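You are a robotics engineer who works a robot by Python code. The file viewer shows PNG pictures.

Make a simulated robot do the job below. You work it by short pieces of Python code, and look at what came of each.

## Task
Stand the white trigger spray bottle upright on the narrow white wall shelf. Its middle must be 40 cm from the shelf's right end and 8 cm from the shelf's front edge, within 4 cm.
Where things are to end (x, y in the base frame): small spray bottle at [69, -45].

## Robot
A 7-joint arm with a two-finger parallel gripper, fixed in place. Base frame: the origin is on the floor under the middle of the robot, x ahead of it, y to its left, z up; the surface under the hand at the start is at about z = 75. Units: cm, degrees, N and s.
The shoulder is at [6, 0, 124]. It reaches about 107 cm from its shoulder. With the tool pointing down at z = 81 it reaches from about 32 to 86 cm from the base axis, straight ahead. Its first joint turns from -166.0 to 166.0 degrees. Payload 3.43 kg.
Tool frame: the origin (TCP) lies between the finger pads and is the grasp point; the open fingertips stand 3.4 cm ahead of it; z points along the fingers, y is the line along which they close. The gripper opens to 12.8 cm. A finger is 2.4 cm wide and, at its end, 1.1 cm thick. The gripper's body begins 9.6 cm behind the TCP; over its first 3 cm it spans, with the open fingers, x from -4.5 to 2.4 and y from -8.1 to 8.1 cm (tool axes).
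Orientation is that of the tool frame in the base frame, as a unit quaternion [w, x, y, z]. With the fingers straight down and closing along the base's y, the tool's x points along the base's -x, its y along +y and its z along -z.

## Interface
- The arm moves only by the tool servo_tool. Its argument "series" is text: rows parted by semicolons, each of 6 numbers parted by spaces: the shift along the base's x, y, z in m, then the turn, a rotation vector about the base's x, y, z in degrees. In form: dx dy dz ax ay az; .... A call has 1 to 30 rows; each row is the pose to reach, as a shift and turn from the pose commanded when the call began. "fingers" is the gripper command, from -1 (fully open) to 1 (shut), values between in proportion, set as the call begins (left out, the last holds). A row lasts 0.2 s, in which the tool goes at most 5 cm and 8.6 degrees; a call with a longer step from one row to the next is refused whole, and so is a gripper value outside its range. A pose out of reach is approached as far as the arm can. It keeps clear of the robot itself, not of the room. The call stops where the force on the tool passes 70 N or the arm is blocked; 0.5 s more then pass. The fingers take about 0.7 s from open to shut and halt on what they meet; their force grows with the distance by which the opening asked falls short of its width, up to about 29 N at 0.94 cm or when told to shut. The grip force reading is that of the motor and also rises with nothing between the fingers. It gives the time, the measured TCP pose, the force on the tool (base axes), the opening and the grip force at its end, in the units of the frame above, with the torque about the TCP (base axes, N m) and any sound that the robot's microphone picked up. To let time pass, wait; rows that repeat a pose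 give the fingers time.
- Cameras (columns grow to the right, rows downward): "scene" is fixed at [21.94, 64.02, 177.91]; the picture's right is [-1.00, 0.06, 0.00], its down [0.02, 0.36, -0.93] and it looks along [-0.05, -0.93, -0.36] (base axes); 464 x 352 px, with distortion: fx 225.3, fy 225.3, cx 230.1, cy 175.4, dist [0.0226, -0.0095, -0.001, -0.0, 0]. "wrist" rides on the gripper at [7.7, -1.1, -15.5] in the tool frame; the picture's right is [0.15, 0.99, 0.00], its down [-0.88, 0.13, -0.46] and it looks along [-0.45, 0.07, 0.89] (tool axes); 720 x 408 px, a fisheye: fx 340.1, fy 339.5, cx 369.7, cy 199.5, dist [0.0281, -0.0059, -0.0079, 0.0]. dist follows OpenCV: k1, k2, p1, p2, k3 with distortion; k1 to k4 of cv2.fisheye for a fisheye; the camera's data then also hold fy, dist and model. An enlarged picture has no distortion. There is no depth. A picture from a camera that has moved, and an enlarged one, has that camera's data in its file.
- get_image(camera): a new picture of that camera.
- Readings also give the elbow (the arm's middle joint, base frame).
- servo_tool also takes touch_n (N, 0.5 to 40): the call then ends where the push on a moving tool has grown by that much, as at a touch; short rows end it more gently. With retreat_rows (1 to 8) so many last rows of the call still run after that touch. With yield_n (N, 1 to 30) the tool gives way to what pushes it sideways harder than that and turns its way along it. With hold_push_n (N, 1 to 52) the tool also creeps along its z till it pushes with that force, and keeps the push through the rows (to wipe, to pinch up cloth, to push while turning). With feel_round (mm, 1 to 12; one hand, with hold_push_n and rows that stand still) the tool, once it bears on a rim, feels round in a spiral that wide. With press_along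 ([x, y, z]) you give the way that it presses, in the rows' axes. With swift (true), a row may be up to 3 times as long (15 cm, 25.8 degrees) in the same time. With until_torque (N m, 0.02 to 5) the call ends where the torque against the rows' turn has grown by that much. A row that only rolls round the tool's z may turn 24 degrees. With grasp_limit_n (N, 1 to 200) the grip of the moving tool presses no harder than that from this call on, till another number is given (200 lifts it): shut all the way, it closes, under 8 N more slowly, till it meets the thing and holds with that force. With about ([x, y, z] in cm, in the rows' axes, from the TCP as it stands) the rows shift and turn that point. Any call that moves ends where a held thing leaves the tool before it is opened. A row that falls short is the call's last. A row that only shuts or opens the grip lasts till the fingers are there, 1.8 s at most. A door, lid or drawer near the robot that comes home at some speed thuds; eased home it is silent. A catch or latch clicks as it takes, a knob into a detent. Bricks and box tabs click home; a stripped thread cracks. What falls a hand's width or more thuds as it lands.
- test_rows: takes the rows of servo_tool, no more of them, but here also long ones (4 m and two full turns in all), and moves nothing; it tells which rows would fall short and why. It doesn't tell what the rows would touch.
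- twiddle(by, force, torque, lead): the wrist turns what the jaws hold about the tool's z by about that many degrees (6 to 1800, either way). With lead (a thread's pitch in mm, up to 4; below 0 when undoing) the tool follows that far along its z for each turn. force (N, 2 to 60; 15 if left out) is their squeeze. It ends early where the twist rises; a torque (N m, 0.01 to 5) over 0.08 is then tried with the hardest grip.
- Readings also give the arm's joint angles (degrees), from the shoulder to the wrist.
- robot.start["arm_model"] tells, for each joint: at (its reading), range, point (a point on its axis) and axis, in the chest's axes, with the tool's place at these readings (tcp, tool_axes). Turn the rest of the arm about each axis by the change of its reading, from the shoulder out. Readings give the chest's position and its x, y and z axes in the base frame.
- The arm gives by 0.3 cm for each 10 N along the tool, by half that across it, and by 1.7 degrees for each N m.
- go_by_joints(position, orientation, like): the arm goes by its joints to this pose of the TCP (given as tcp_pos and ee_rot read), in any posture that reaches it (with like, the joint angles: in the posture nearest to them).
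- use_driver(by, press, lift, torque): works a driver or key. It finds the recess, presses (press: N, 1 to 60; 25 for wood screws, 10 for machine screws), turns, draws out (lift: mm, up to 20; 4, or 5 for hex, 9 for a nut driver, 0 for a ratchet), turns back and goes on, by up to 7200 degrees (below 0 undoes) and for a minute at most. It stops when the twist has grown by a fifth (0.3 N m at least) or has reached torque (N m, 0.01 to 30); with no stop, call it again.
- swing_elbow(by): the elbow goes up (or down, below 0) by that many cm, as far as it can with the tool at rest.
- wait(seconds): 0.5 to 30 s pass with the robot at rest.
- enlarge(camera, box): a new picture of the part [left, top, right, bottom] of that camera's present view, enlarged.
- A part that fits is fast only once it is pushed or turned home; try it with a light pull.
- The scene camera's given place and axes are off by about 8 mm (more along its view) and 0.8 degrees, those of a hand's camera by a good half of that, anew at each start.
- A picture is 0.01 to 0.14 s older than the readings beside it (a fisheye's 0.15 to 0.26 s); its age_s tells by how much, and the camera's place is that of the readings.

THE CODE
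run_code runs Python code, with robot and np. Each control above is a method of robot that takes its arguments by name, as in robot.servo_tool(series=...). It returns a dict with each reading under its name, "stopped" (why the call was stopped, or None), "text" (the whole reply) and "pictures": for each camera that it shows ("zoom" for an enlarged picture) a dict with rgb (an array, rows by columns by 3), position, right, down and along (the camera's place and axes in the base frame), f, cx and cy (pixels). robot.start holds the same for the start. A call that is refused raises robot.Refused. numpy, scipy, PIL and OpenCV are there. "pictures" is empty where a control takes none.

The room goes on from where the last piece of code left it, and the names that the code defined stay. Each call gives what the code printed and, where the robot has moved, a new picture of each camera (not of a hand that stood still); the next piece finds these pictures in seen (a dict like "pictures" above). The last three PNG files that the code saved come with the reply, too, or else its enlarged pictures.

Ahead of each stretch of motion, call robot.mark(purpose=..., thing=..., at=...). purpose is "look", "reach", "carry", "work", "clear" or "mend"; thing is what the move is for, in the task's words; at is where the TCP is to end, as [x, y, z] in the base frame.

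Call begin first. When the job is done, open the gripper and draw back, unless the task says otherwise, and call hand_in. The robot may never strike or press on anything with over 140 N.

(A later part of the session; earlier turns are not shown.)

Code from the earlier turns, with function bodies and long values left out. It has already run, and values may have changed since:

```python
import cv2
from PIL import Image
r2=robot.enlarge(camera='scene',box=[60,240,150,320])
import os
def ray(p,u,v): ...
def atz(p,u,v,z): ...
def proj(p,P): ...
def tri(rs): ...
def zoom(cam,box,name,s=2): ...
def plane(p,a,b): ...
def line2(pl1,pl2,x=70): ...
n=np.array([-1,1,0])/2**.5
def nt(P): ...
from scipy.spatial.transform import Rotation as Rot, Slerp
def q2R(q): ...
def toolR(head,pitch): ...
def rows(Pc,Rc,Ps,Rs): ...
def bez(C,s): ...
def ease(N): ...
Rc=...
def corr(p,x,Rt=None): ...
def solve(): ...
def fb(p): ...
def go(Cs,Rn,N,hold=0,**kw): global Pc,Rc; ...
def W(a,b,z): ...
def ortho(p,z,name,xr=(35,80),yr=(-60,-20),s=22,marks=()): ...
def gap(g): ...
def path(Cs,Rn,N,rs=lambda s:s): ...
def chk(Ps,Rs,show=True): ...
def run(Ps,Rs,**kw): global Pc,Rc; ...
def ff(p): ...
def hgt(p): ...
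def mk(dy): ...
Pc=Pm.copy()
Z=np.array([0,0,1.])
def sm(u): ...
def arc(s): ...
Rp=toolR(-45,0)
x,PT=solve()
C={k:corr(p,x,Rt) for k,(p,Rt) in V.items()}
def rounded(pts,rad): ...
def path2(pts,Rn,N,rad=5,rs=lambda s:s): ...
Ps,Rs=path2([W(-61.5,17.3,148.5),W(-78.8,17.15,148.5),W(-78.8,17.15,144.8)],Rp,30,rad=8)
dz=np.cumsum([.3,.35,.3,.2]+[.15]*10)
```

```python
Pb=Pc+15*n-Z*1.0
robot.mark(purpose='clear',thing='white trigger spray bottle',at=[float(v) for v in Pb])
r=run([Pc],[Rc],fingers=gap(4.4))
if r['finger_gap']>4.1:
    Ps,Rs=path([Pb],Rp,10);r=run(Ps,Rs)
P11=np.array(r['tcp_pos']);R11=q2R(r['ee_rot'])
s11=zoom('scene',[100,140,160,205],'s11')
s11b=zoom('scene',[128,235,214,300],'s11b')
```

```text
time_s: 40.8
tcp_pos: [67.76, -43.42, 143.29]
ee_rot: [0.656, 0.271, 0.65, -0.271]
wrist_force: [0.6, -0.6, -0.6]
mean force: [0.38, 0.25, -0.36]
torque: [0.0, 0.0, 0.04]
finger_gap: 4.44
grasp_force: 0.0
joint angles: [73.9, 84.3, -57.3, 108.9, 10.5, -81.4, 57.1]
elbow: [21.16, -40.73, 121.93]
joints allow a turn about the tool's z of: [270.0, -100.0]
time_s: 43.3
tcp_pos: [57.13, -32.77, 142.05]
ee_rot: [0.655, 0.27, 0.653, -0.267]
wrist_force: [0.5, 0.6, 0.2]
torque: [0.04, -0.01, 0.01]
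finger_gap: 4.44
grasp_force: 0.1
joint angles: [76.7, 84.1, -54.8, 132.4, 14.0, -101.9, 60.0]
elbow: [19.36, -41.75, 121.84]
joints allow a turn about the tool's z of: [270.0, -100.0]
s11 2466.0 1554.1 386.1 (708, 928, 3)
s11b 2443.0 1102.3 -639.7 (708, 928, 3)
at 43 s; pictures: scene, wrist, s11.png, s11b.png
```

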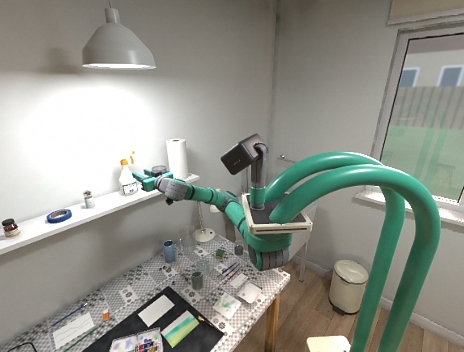

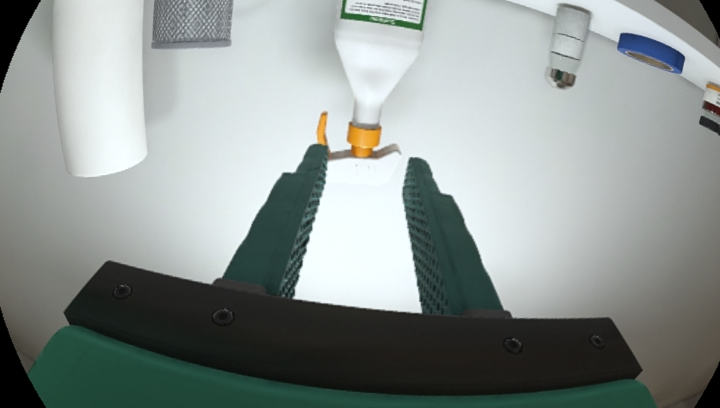

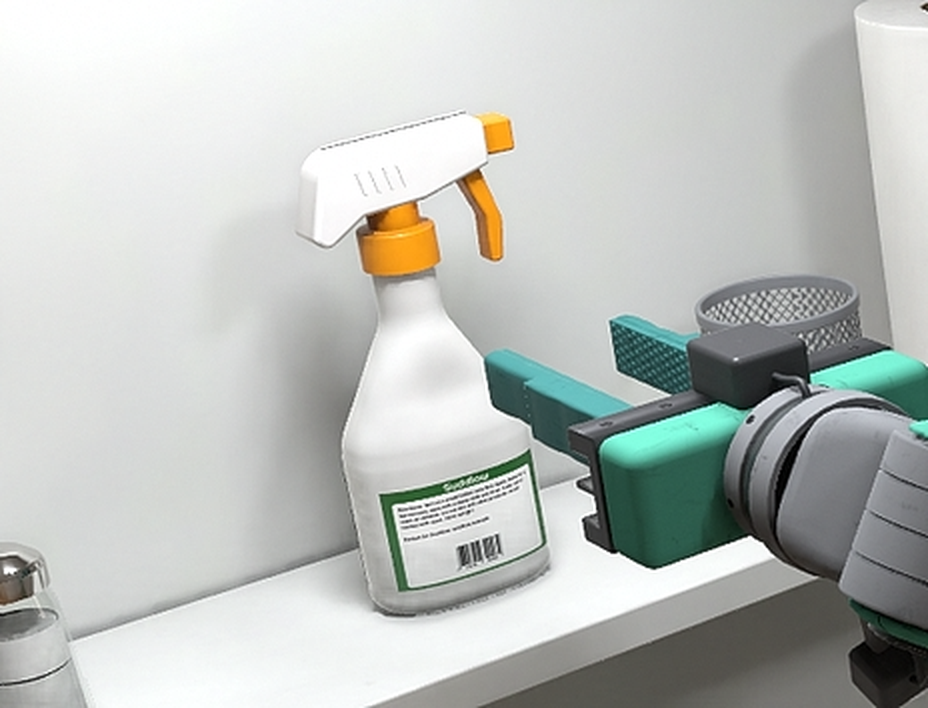

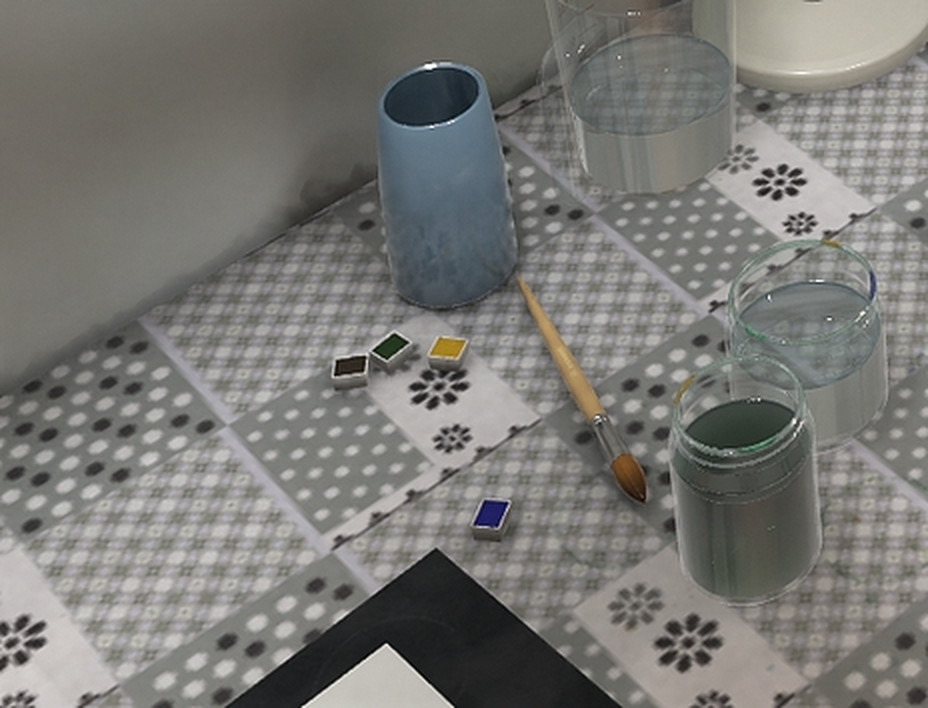

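```python
c11=corr(s11b,x);cW11=corr(seen['wrist'],x,R11)
print('bottle collar',tri([ray(corr(s11,x),399,246),ray(cW11,364,136)]))
print('vase top',tri([ray(c11,432,95),ray(C['wC'],227,262)]))
print('green jar top',tri([ray(c11,740,405),ray(C['wC'],443,51)]))
print('water jar base',atz(c11,808,400,75.15),'top',[atz(c11,802,292,z) for z in(84,86)])
o=ortho(C['wC'],76.15,'p0',xr=(59,69),yr=(-43,-33),s=80)
cr2=corr(r2['pictures']['zoom'],x)
o2=ortho(cr2,76.15,'p0s',xr=(59,69),yr=(-43,-33),s=80)
Image.fromarray(np.hstack([o,o2])).save('p0.png');os.remove('p0s.png')
sP=zoom('scene',[150,255,184,290],'sP');cP=corr(sP,x)
a=ortho(C['w5B'],76.15,'p1',xr=(48,63),yr=(-49,-32),s=50);b=ortho(cP,76.15,'p1',xr=(48,63),yr=(-49,-32),s=50)
Image.fromarray(np.hstack([a,b])).save('p1.png')
```

```text
bottle collar (array([ 69.42, -44.89, 144.22]), [0.023611446325726024, 0.02361144632574407])
vase top (array([ 55.99, -53.55,  88.03]), [0.08103622086581633, 0.08103622086582518])
green jar top (array([ 36.64, -31.51,  85.13]), [0.05052811390092684, 0.05052811390095271])
water jar base [ 34.47 -41.89  75.15] top [array([ 34.19, -40.45,  84.  ]), array([ 33.93, -38.21,  86.  ])]
sP 4583.6 1742.5 -1612.7 (708, 928, 3)
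at 43 s; pictures: p0.png, sP.png, p1.png
```

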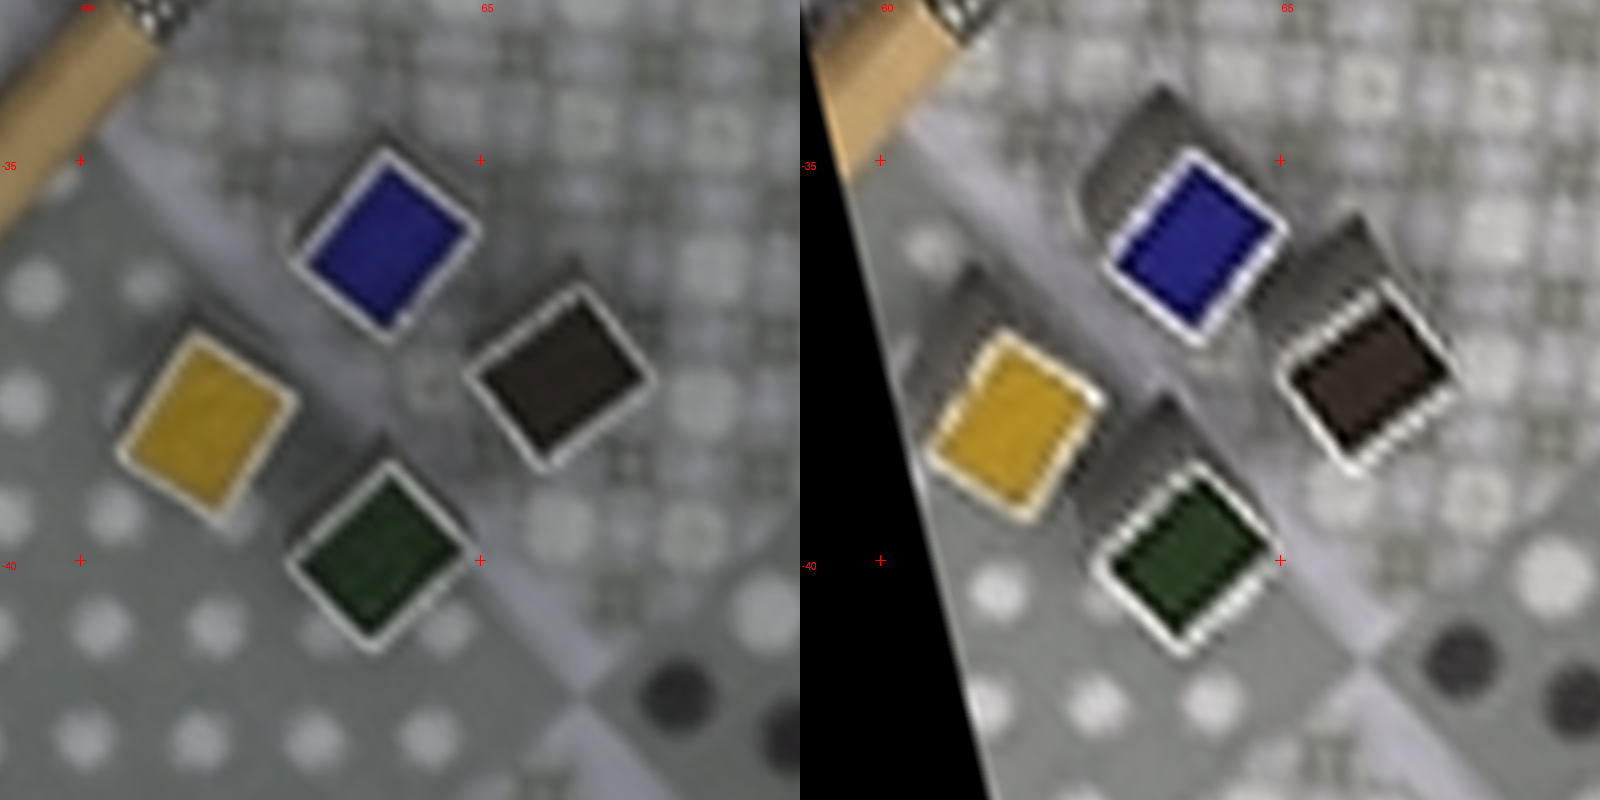

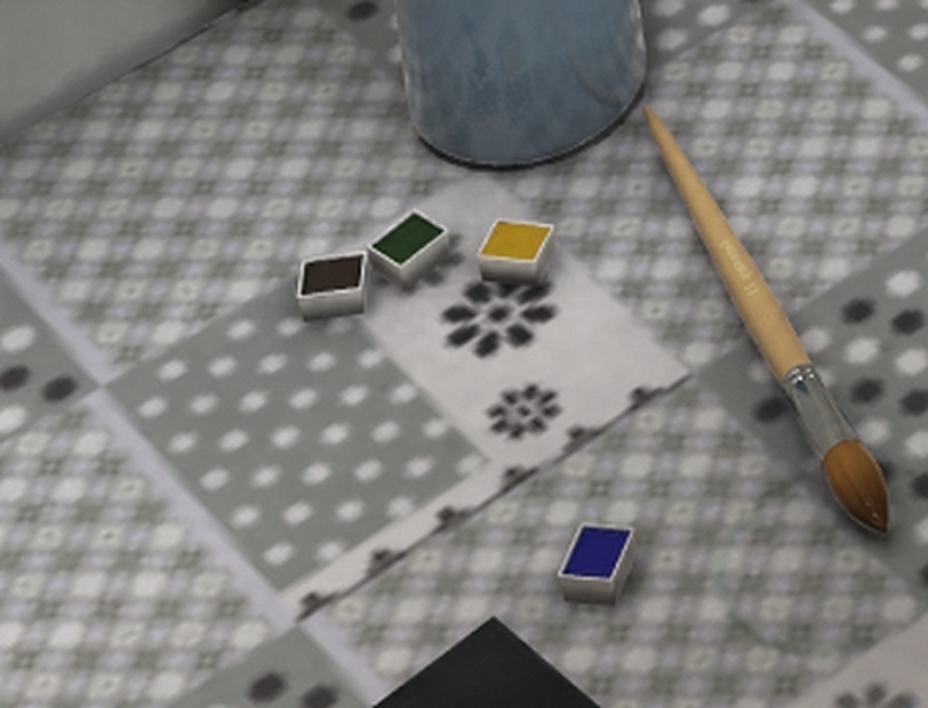

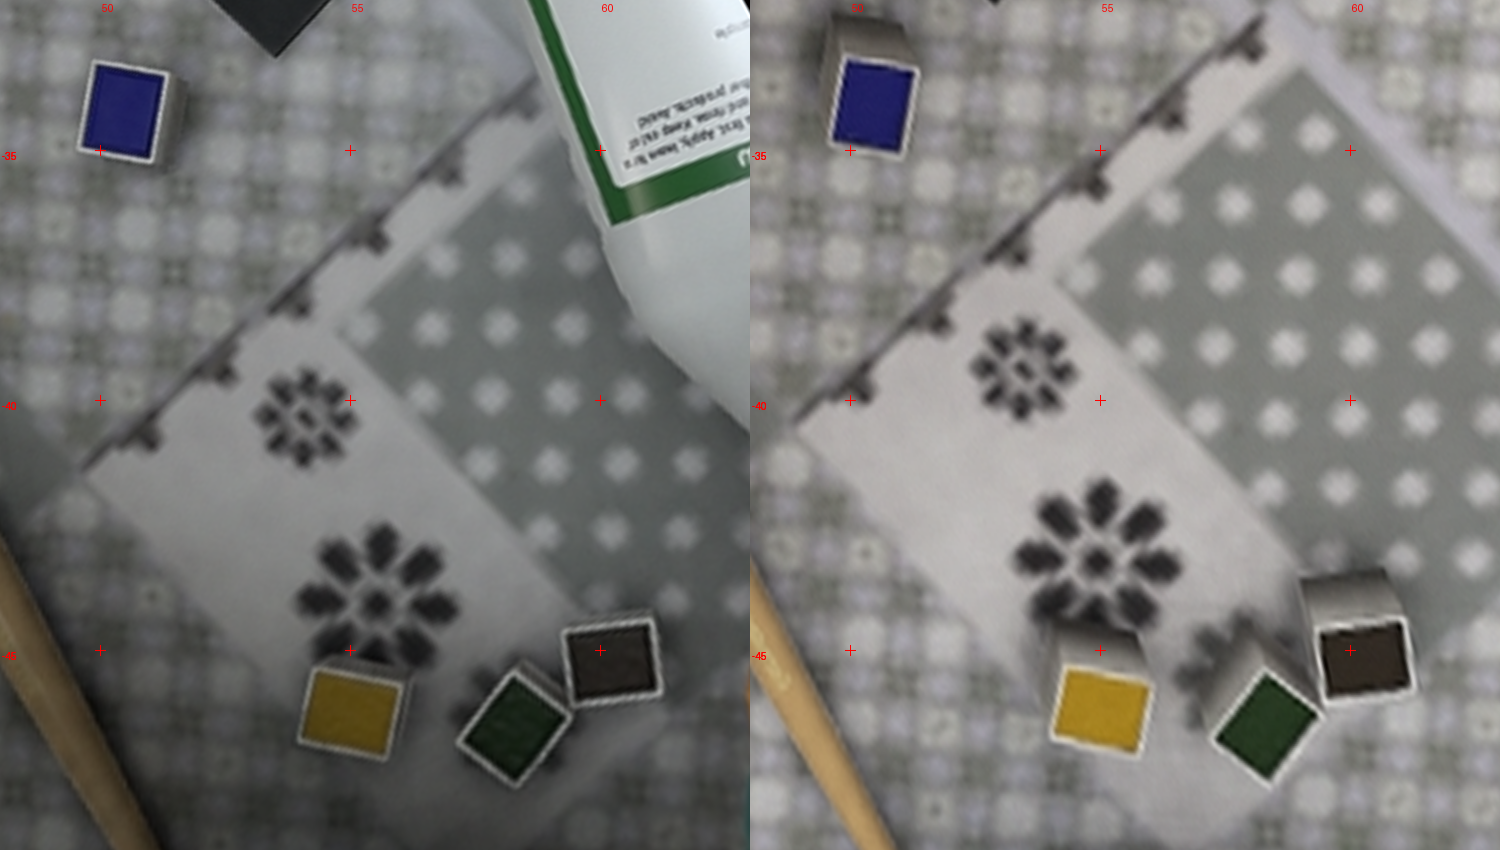

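```python
def dirv(a):return np.array([np.cos(np.radians(a)),np.sin(np.radians(a)),0])
def tcp_for(xy,R,low=75.3):
    zt=R.apply([0,0,1]);drop=abs(R.apply([1.2,0,0])[2])
    tip=np.array([xy[0],xy[1],low+drop]);return tip-3.4*zt
cur=dict(blue=((50.48,-34.24),80.3),yellow=((55.04,-46.28),-10),green=((58.3,-46.56),50.7),black=((60.26,-45.26),6.4))
org=dict(blue=((63.84,-36.06),49.9),yellow=((61.6,-38.35),57.7),green=((63.76,-39.98),45.5),black=((66.03,-37.73),38.5))
Rk=toolR(6.4,92);Gk=tcp_for(np.r_[cur['black'][0],0]+.7*dirv(6.4),Rk);print(Gk)
Ps,Rs=path2([W(-60,15,93),Gk+[0,0,4.5]],Rk,26,rad=14,rs=lambda s:s*1.1)
ok=chk(Ps,Rs)
def shelfclear(Ps,Rs):
    m=99
    for P,R in zip(Ps,Rs):
        for pt,rad in(([0,0,3.4],3.5),([0,7,-11],3),([0,-7,-11],3),([-3,0,-11],3),([0,0,-18],5),([0,0,-25.1],6.6),([7.7,-1.1,-15.5],2.5)):
            a,b,z=nt(P+R.apply(pt));m=min(m,np.hypot(max(0,a+72.7),max(0,124.8-z,z-126.8))-rad)
    return m
print('shelf clearance',shelfclear(Ps,Rs))
```

```text
[ 61.07 -45.17  78.74]
[ 57.14 -32.81 141.26] wrist [-38.52  16.89 141.96] cam [ 45.06 -22.71 134.01]
[ 56.88 -32.75 138.21] wrist [-38.44  15.92 140.85] cam [ 43.91 -22.9  132.25]
[ 56.48 -32.65 133.56] wrist [-38.67  14.6  139.18] cam [ 42.39 -23.33 129.66]
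[ 55.98 -32.53 127.66] wrist [-39.54  13.23 137.01] cam [ 40.88 -24.08 126.52]
[ 55.41 -32.39 120.88] wrist [-41.27  12.11 134.28] cam [ 39.77 -25.2  122.98]
[ 54.78 -32.24 113.56] wrist [-43.93  11.49 130.89] cam [ 39.34 -26.64 119.1 ]
[ 54.16 -32.11 106.06] wrist [-47.36  11.5  126.74] cam [ 39.72 -28.31 114.89]
[ 54.2  -32.97  98.79] wrist [-52.35  11.89 121.9 ] cam [ 41.5  -31.03 110.44]
[ 55.41 -35.5   92.62] wrist [-59.27  12.35 117.15] cam [ 44.9  -35.28 106.42]
[ 57.33 -38.91  88.21] wrist [-66.79  12.85 113.28] cam [ 49.12 -40.13 103.43]
[ 59.25 -42.15  85.45] wrist [-72.25  12.78 110.53] cam [ 52.27 -44.04 101.21]
[ 60.59 -44.37  83.82] wrist [-74.77  12.16 108.91] cam [ 53.61 -46.26  99.58]
[ 61.07 -45.17  83.24] wrist [-75.67  11.93 108.32] cam [ 54.09 -47.06  99.  ]
3.76 6.49 every row is in reach
shelf clearance 3.4881311156612185
at 43 s; pictures: scene, wrist
```

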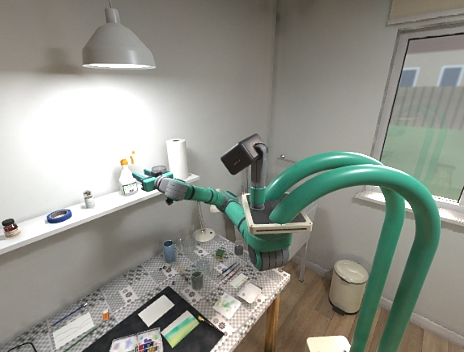

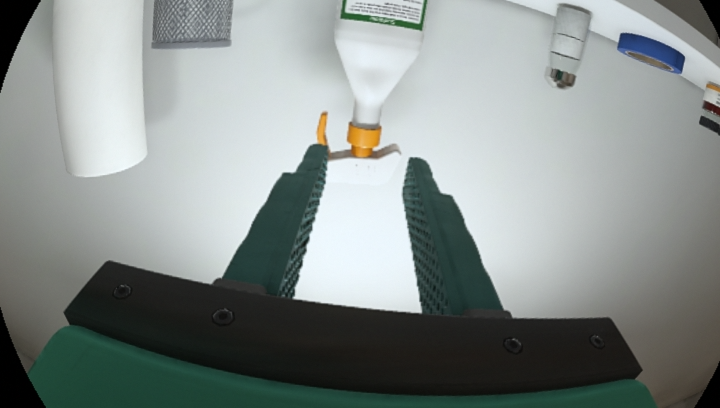

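```python
def look(name,c,half=5,z=76.15,R=None,G=None,g=None,box=[250,40,490,280]):
    Rm=q2R(r['ee_rot']);p=corr(zoom('wrist',box,name,1),x,Rm);mk=[]
    if R is not None:
        for sg in(1,-1):mk.append([tuple((G+R.apply([a,sg*(g/2+b),3.4]))[:2]) for a,b in[(-1.2,0),(1.2,0),(1.2,1.1),(-1.2,1.1),(-1.2,0)]])
    o=ortho(p,z,name,xr=(c[0]-half,c[0]+half),yr=(c[1]-half,c[1]+half),s=720/(2*half),marks=mk)
    Image.fromarray(np.hstack([p['rgb'],cv2.resize(o,(720,720))])).save(name+'.png');return p
robot.mark(purpose='mend',thing='black paint pan',at=[float(v) for v in Gk])
r=run(Ps,Rs,fingers=gap(2.7))
pk=look('k1',(60,-45),R=Rk,G=Gk,g=2.7)
```

```text
time_s: 48.8
tcp_pos: [61.05, -45.27, 83.1]
ee_rot: [-0.019, -0.055, 0.998, 0.002]
wrist_force: [-0.3, -0.2, 0.1]
torque: [0.02, 0.01, 0.01]
finger_gap: 2.65
grasp_force: 0.1
joint angles: [69.4, 69.6, -79.3, 64.5, 66.9, -92.5, -13.2]
elbow: [24.02, -37.05, 109.74]
joints allow a turn about the tool's z of: [230.0, -160.0]
k1 910.0 358.8 485.3 (720, 720, 3)
at 49 s; pictures: scene, wrist, k1.png
```

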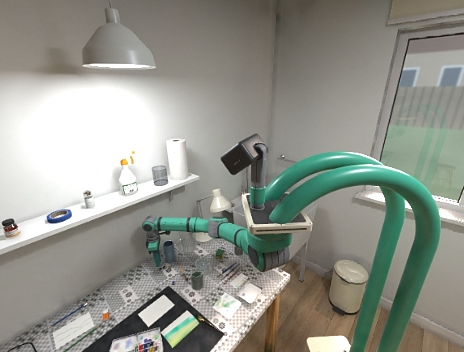

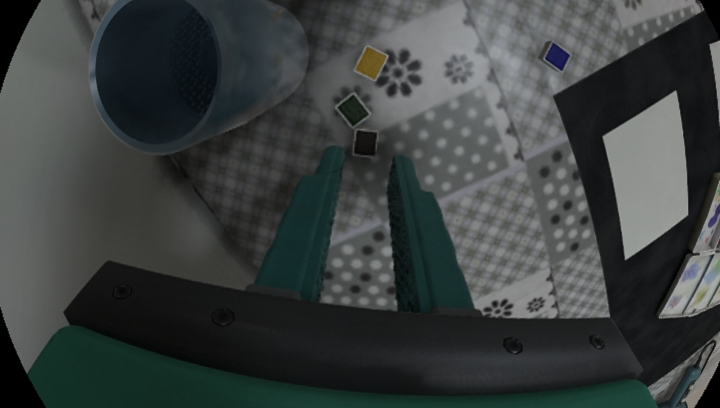

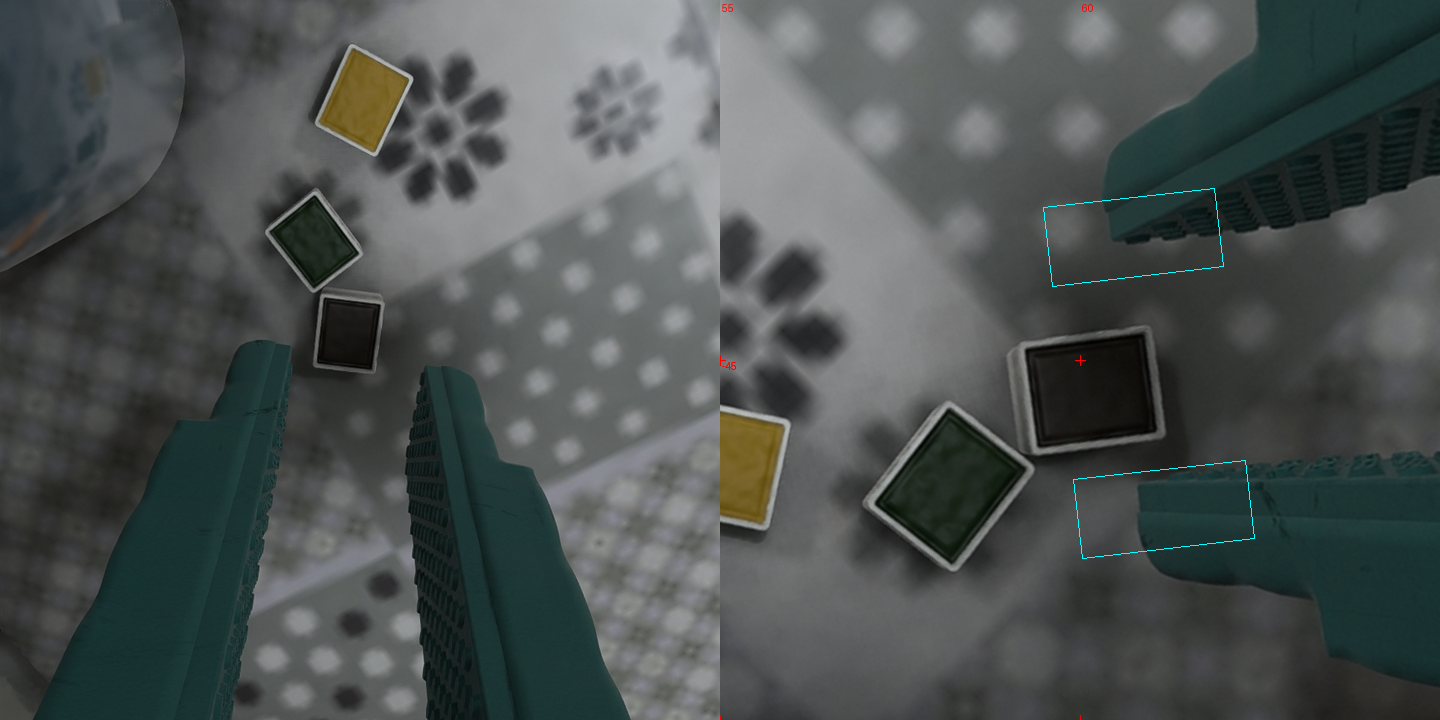

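```python
cw=corr(seen['wrist'],x,q2R(r['ee_rot']));print([atz(cw,*p,88)[:2] for p in[(220,70),(155,153),(90,80)]])
def pick(G,R,force=10,N=6):
    global Pc,r
    Pc=np.array(r['tcp_pos'])
    Ps,Rs=path([G+[0,0,(Pc[2]-G[2])*.7],G+[0,0,1.],G],R,N)
    r=run(Ps,Rs,touch_n=3)
    if r['stopped']:return False
    r=run([Pc],[Rc],fingers=1,grasp_limit_n=force)
    return True
Gk=tcp_for(np.array([60.15,-45.42,0])+.6*dirv(6.4),Rk)
ok=pick(Gk,Rk)
if ok and 1.3<r['finger_gap']<1.8:
    Rk2=toolR(38.5,92);Hk=tcp_for(np.r_[org['black'][0],0]+.6*dirv(38.5),Rk2)
    Ps,Rs=path([Pc+[0,0,4],Hk+[0,0,4],Hk+[0,0,.7]],Rk2,12,rs=lambda s:sm((s-.12)/.8))
    if chk(Ps,Rs,False):
        robot.mark(purpose='mend',thing='black paint pan',at=[float(v) for v in Hk])
        r=run(Ps,Rs)
pk2=look('k2',(66,-37.7),z=76.85)
```

```text
[array([ 55.6 , -51.14]), array([ 58.83, -53.35]), array([ 56.6 , -56.61])]
time_s: 51.1
tcp_pos: [60.67, -45.37, 78.67]
ee_rot: [-0.019, -0.055, 0.998, 0.002]
wrist_force: [0.1, 0.2, -0.8]
torque: [-0.01, 0.0, 0.03]
finger_gap: 2.65
grasp_force: 0.1
joint angles: [68.8, 66.6, -80.1, 61.7, 64.6, -89.3, -14.8]
elbow: [24.02, -36.12, 107.63]
joints allow a turn about the tool's z of: [200.0, -160.0]
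time_s: 52.4
tcp_pos: [60.81, -45.4, 78.85]
ee_rot: [-0.019, -0.055, 0.998, 0.002]
wrist_force: [0.1, 0.3, 0.0]
mean force: [-0.04, 0.2, 0.3]
torque: [0.01, 0.01, 0.0]
finger_gap: 1.46
grasp_force: 8.3
joint angles: [68.7, 66.6, -80.0, 61.5, 64.6, -89.3, -14.9]
elbow: [24.33, -35.94, 107.3]
joints allow a turn about the tool's z of: [200.0, -160.0]
1.81 7.31 every row is in reach
time_s: 55.3
tcp_pos: [66.6, -37.26, 79.37]
ee_rot: [-0.019, -0.329, 0.944, -0.001]
wrist_force: [-0.3, -0.4, -0.2]
torque: [-0.03, 0.02, 0.03]
finger_gap: 1.46
grasp_force: 8.7
joint angles: [61.3, 68.9, -83.5, 62.6, 67.5, -87.9, -37.5]
elbow: [29.1, -33.87, 108.91]
joints allow a turn about the tool's z of: [220.0, -130.0]
k2 910.0 358.8 485.3 (720, 720, 3)
at 55 s; pictures: scene, wrist, k2.png
```

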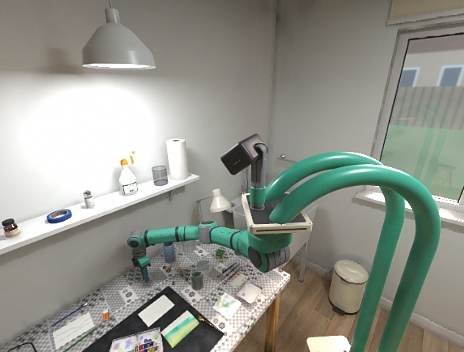

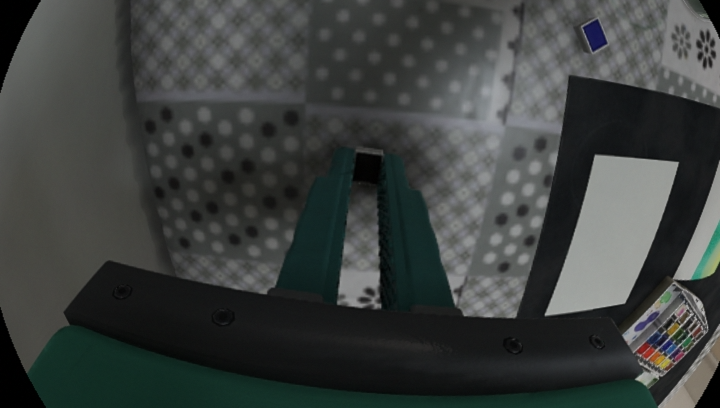

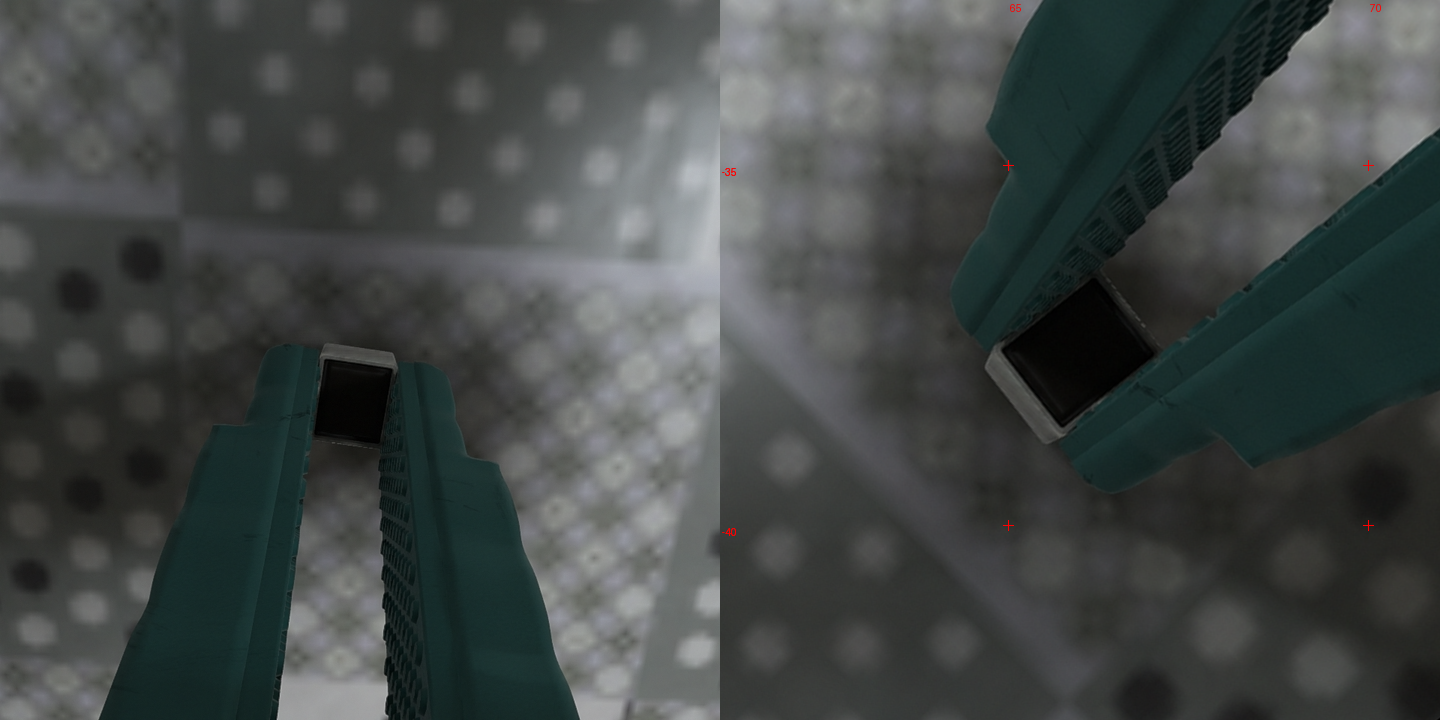

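```python
Ps,Rs=path([Pc-Z*.62],Rc,3);r=run(Ps,Rs,touch_n=2)
r=run([Pc],[Rc],fingers=gap(2.9))
Rb=toolR(-9.7,90);Gb=tcp_for(cur['blue'][0],Rb)
Ps,Rs=path([Pc+[0,0,5],Gb+[2,0,6],Gb+[0,0,3.5]],Rb,16,rs=lambda s:(s-.15)/.85)
if chk(Ps,Rs,False):
    robot.mark(purpose='mend',thing='blue paint pan',at=[float(v) for v in Gb])
    r=run(Ps,Rs)
pb=look('b1',(50.5,-34),R=Rb,G=Gb,g=2.9)
```

```text
time_s: 56.3
tcp_pos: [66.57, -37.31, 78.76]
ee_rot: [-0.019, -0.329, 0.944, -0.001]
wrist_force: [0.2, 0.7, 0.5]
torque: [-0.05, 0.0, 0.01]
finger_gap: 1.46
grasp_force: 8.9
joint angles: [61.1, 68.4, -83.6, 62.1, 67.2, -87.4, -37.8]
elbow: [29.09, -33.66, 108.27]
joints allow a turn about the tool's z of: [220.0, -130.0]
time_s: 56.9
tcp_pos: [66.56, -37.33, 78.74]
ee_rot: [-0.019, -0.329, 0.944, -0.001]
wrist_force: [-0.6, 0.3, 0.3]
mean force: [0.23, 0.02, -0.3]
torque: [-0.01, -0.03, 0.0]
finger_gap: 2.9
grasp_force: 0.1
joint angles: [61.2, 68.4, -83.6, 62.1, 67.2, -87.4, -37.8]
elbow: [29.09, -33.66, 108.27]
joints allow a turn about the tool's z of: [220.0, -130.0]
2.17 5.29 every row is in reach
time_s: 60.5
tcp_pos: [50.49, -34.2, 82.27]
ee_rot: [-0.002, 0.085, 0.996, 0.005]
wrist_force: [-0.3, 0.3, -0.8]
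torque: [0.01, 0.03, 0.0]
finger_gap: 2.9
grasp_force: 0.0
joint angles: [86.7, 58.9, -83.6, 100.8, 60.6, -101.0, 19.3]
elbow: [12.0, -37.17, 102.19]
joints allow a turn about the tool's z of: [160.0, -200.0]
b1 910.0 358.8 485.3 (720, 720, 3)
at 61 s; pictures: scene, wrist, b1.png
```

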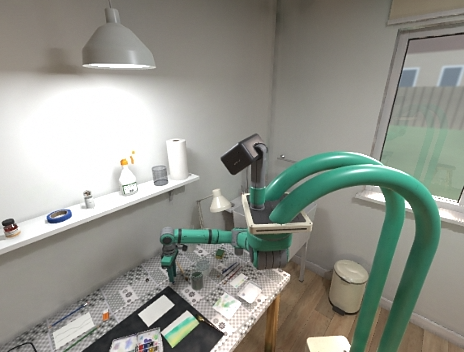

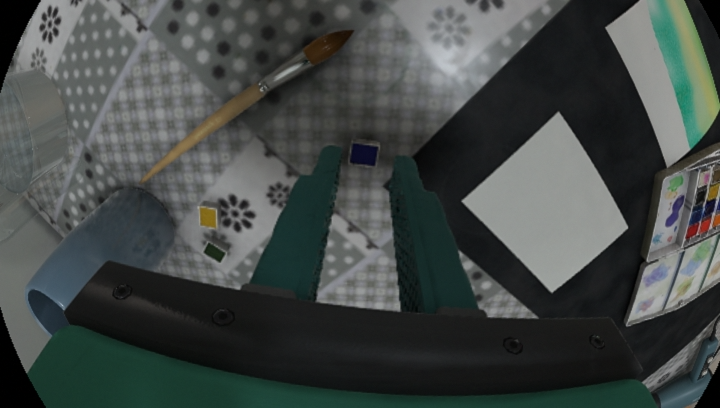

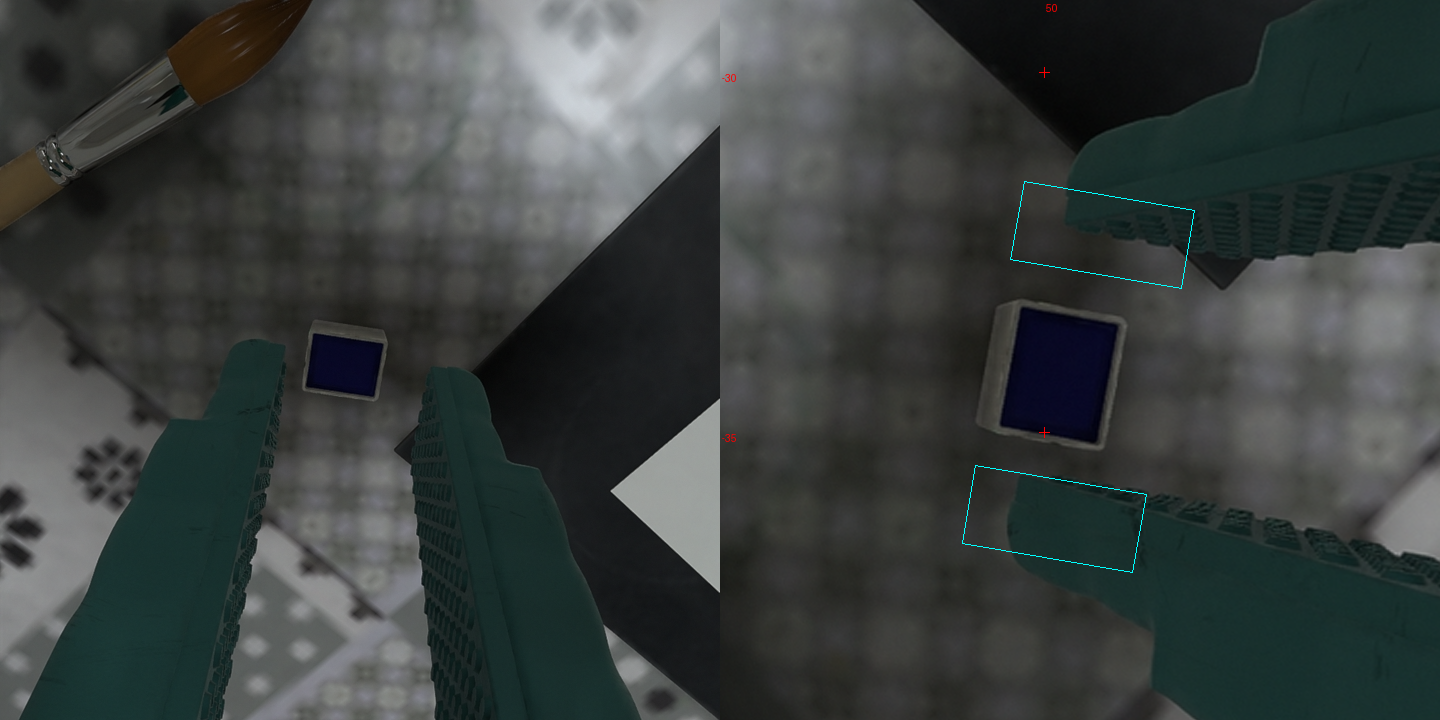

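```python
def carry(H,R2,thing,N=16,up=4.5):
    global r
    Ps,Rs=path([Pc+[0,0,up*.6],Pc+[0,0,up],H+[0,0,up],H+[0,0,up*.45],H],R2,N,rs=lambda s:(s-.15)/.6)
    if not chk(Ps,Rs,False):return False
    robot.mark(purpose='mend',thing=thing,at=[float(v) for v in H])
    r=run(Ps,Rs);return not r['stopped']
def onto(G,R,thing,N=16,up=3.5,**kw):
    global r
    Ps,Rs=path([Pc+[0,0,3.5],Pc+[0,0,5.5],G+[0,0,up+2],G+[0,0,up]],R,N,rs=lambda s:(s-.15)/.85)
    if not chk(Ps,Rs,False):return False
    robot.mark(purpose='mend',thing=thing,at=[float(v) for v in G])
    r=run(Ps,Rs,**kw);return not r['stopped']
Gb=tcp_for((50.33,-34.22),Rb)
Rb2=toolR(-40.1,90);Hb=tcp_for((63.75,-36.0),Rb2,75.33)
Rgn=toolR(-39.3,88);Gg=tcp_for((58.35,-46.65),Rgn)
if pick(Gb,Rb) and 1.6<r['finger_gap']<2.1 and carry(Hb,Rb2,'blue paint pan'):
    r=run([Pc],[Rc],fingers=gap(2.9))
    onto(Gg,Rgn,'green paint pan',N=13)
pg=look('g1',(57.5,-47),R=Rgn,G=Gg,g=2.9)
sP2=zoom('scene',[138,250,182,290],'sP2')
```

```text
time_s: 62.5
tcp_pos: [50.25, -34.22, 78.43]
ee_rot: [-0.002, 0.085, 0.996, 0.005]
wrist_force: [0.4, 0.1, 0.6]
torque: [0.01, 0.0, -0.02]
finger_gap: 2.9
grasp_force: 0.4
joint angles: [87.3, 57.1, -86.3, 98.6, 58.2, -97.8, 17.9]
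elbow: [11.66, -36.12, 100.62]
joints allow a turn about the tool's z of: [170.0, -200.0]
time_s: 63.9
tcp_pos: [50.22, -34.24, 78.39]
ee_rot: [-0.002, 0.085, 0.996, 0.005]
wrist_force: [0.7, -0.7, 0.5]
mean force: [0.12, 0.08, -0.03]
torque: [0.01, 0.01, 0.01]
finger_gap: 1.75
grasp_force: 8.5
joint angles: [87.3, 57.1, -86.4, 98.6, 58.3, -97.7, 17.8]
elbow: [11.61, -36.46, 100.58]
joints allow a turn about the tool's z of: [170.0, -200.0]
2.32 4.73 every row is in reach
time_s: 67.4
tcp_pos: [63.71, -35.94, 78.6]
ee_rot: [0.002, 0.343, 0.939, 0.006]
wrist_force: [0.1, 0.5, 0.4]
torque: [-0.04, 0.04, -0.01]
finger_gap: 1.75
grasp_force: 8.3
joint angles: [66.4, 59.9, -74.4, 72.6, 57.2, -93.7, 40.9]
elbow: [24.79, -33.14, 103.15]
joints allow a turn about the tool's z of: [190.0, -220.0]
time_s: 68.0
tcp_pos: [63.7, -35.95, 78.57]
ee_rot: [0.002, 0.343, 0.939, 0.006]
wrist_force: [0.0, 0.9, -0.1]
mean force: [-0.24, 0.31, 0.07]
torque: [0.01, 0.0, 0.01]
finger_gap: 2.89
grasp_force: 0.0
joint angles: [66.4, 59.9, -74.4, 72.6, 57.1, -93.7, 40.9]
elbow: [24.79, -33.14, 103.15]
joints allow a turn about the tool's z of: [190.0, -220.0]
2.33 0.29 every row is in reach
time_s: 71.1
tcp_pos: [58.19, -46.51, 82.09]
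ee_rot: [0.016, 0.339, 0.941, -0.003]
wrist_force: [0.8, 0.7, 0.0]
torque: [0.0, 0.0, 0.0]
finger_gap: 2.89
grasp_force: 0.1
joint angles: [75.2, 63.2, -73.8, 72.1, 58.8, -93.8, 31.0]
elbow: [19.52, -36.94, 105.32]
joints allow a turn about the tool's z of: [200.0, -210.0]
g1 910.0 358.8 485.3 (720, 720, 3)
sP2 4008.2 1704.9 -1321.3 (708, 928, 3)
at 71 s; pictures: scene, wrist, g1.png, sP2.png
```

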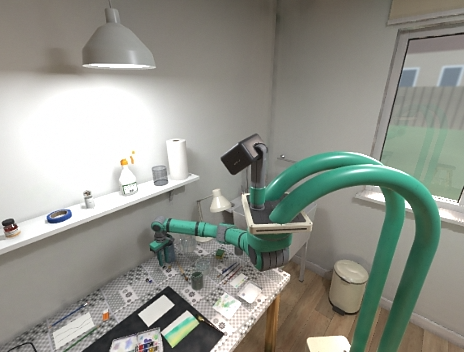

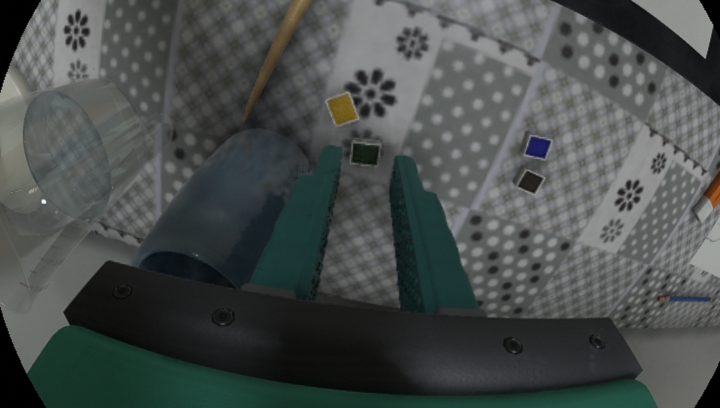

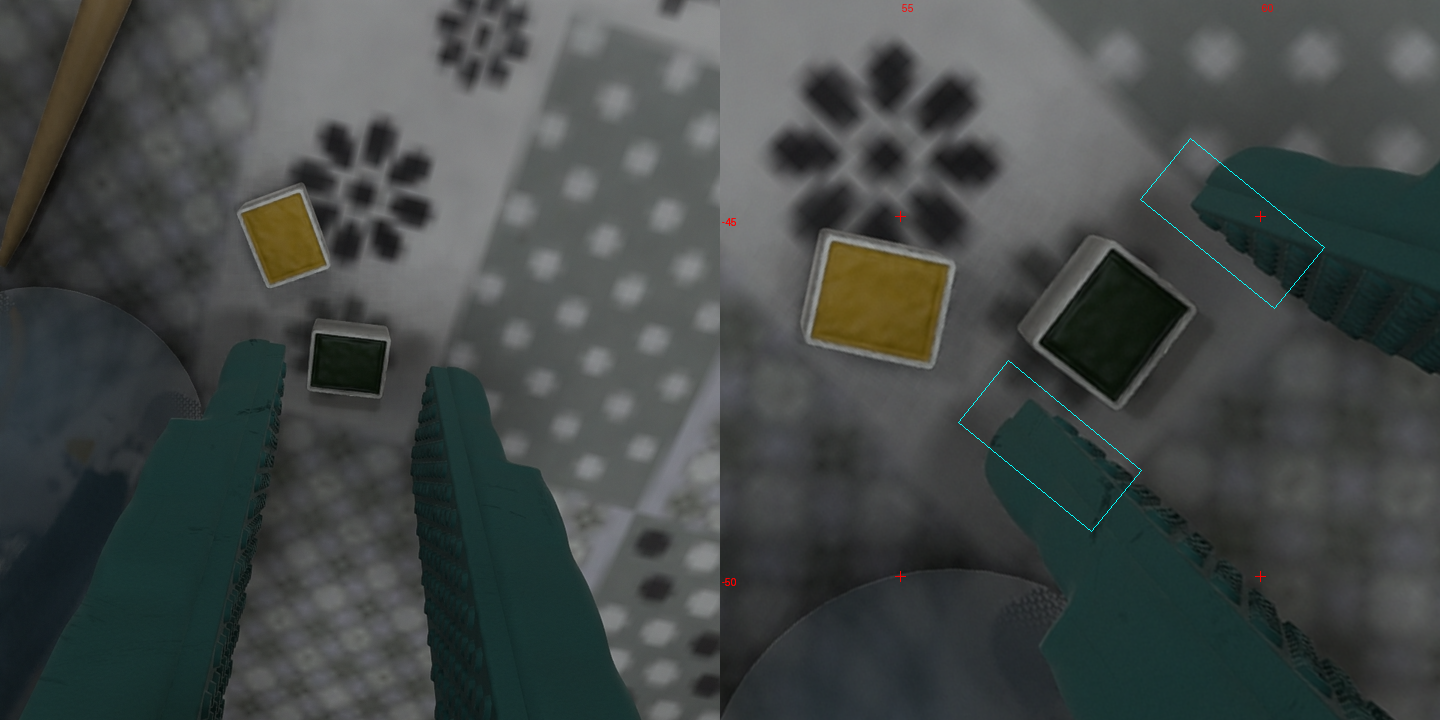

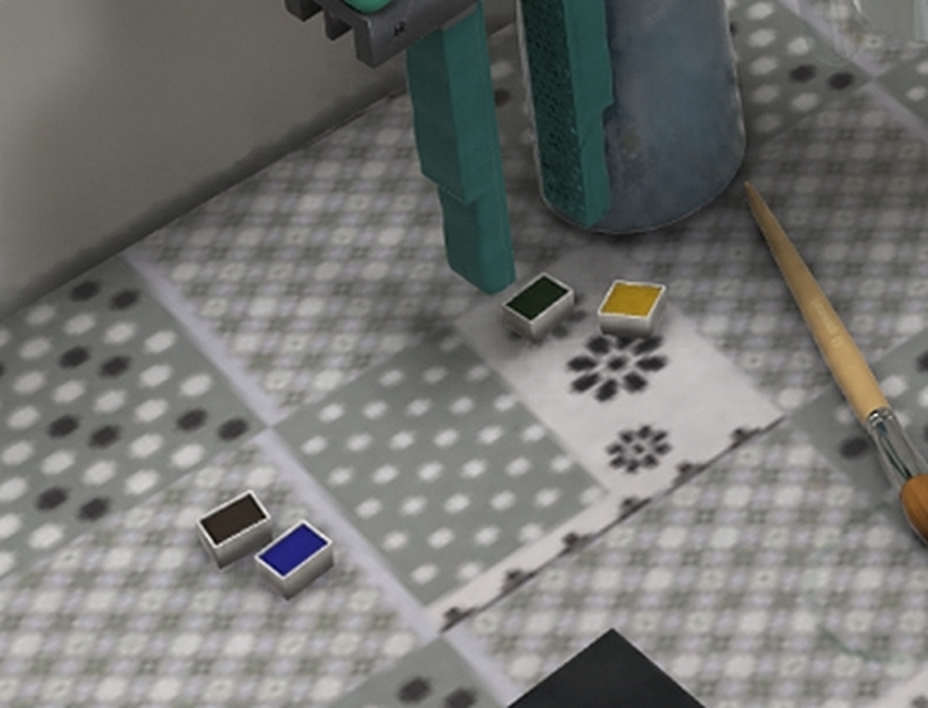

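```python
Rgn=toolR(-39.3,81);Gg=tcp_for((58.15,-46.45),Rgn,75.22);print(Gg)
ok=pick(Gg,Rgn,N=7)
pg2=look('g2',(57.5,-47))
# compare the yellow pan's paint texture with the start pictures, for its two possible turns
def patch(p,c,a,s=60):
    u=np.arange(-.62,.62,1/s);v=np.arange(-.47,.47,1/s);U,Vv=np.meshgrid(u,v)
    P=np.r_[c,76.1]+U.reshape(-1,1)*dirv(a)+Vv.reshape(-1,1)*dirv(a-90)
    uv=proj(p,P).reshape(*U.shape,2).astype(np.float32)
    g=cv2.remap(p['rgb'].astype(np.float32),uv[...,0],uv[...,1],cv2.INTER_CUBIC)[...,:2].mean(2);return g
ys=[patch(pg,(54.73,-46.15),-10),patch(pk,(54.9,-46.4),-10),patch(cP,*cur['yellow']),patch(C['wC'],*org['yellow']),patch(cr2,(61.69,-38.32),57.7)]
ys.insert(1,cv2.GaussianBlur(ys[0],(0,0),5))
print([round(float(g.std()),2) for g in ys])
im=[cv2.resize(np.clip(128+(g-g.mean())/g.std()*45,0,255).astype(np.uint8),None,fx=5,fy=5) for g in ys]
Image.fromarray(np.vstack([np.hstack(im[:3]),np.hstack(im[3:])])).save('ytex.png')
```

```text
[ 57.74 -46.11  78.77]
time_s: 73.0
tcp_pos: [57.8, -46.28, 78.8]
ee_rot: [0.073, 0.337, 0.938, -0.021]
wrist_force: [0.5, 0.2, 0.0]
torque: [-0.01, 0.01, 0.0]
finger_gap: 2.89
grasp_force: 0.1
joint angles: [79.5, 58.5, -76.2, 78.6, 51.9, -87.9, 32.9]
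elbow: [16.62, -36.23, 102.11]
joints allow a turn about the tool's z of: [170.0, -210.0]
time_s: 74.2
tcp_pos: [57.78, -46.24, 78.78]
ee_rot: [0.073, 0.337, 0.938, -0.021]
wrist_force: [1.0, -0.7, 0.7]
mean force: [-0.02, 0.06, 0.44]
torque: [0.03, -0.02, -0.02]
finger_gap: 1.81
grasp_force: 8.1
joint angles: [79.5, 58.4, -76.2, 78.7, 51.8, -87.9, 32.9]
elbow: [16.62, -36.23, 102.11]
joints allow a turn about the tool's z of: [170.0, -210.0]
g2 910.0 358.8 485.3 (720, 720, 3)
[4.0, 3.19, 3.14, 1.86, 2.64, 4.42]
at 74 s; pictures: scene, wrist, g2.png, ytex.png
```

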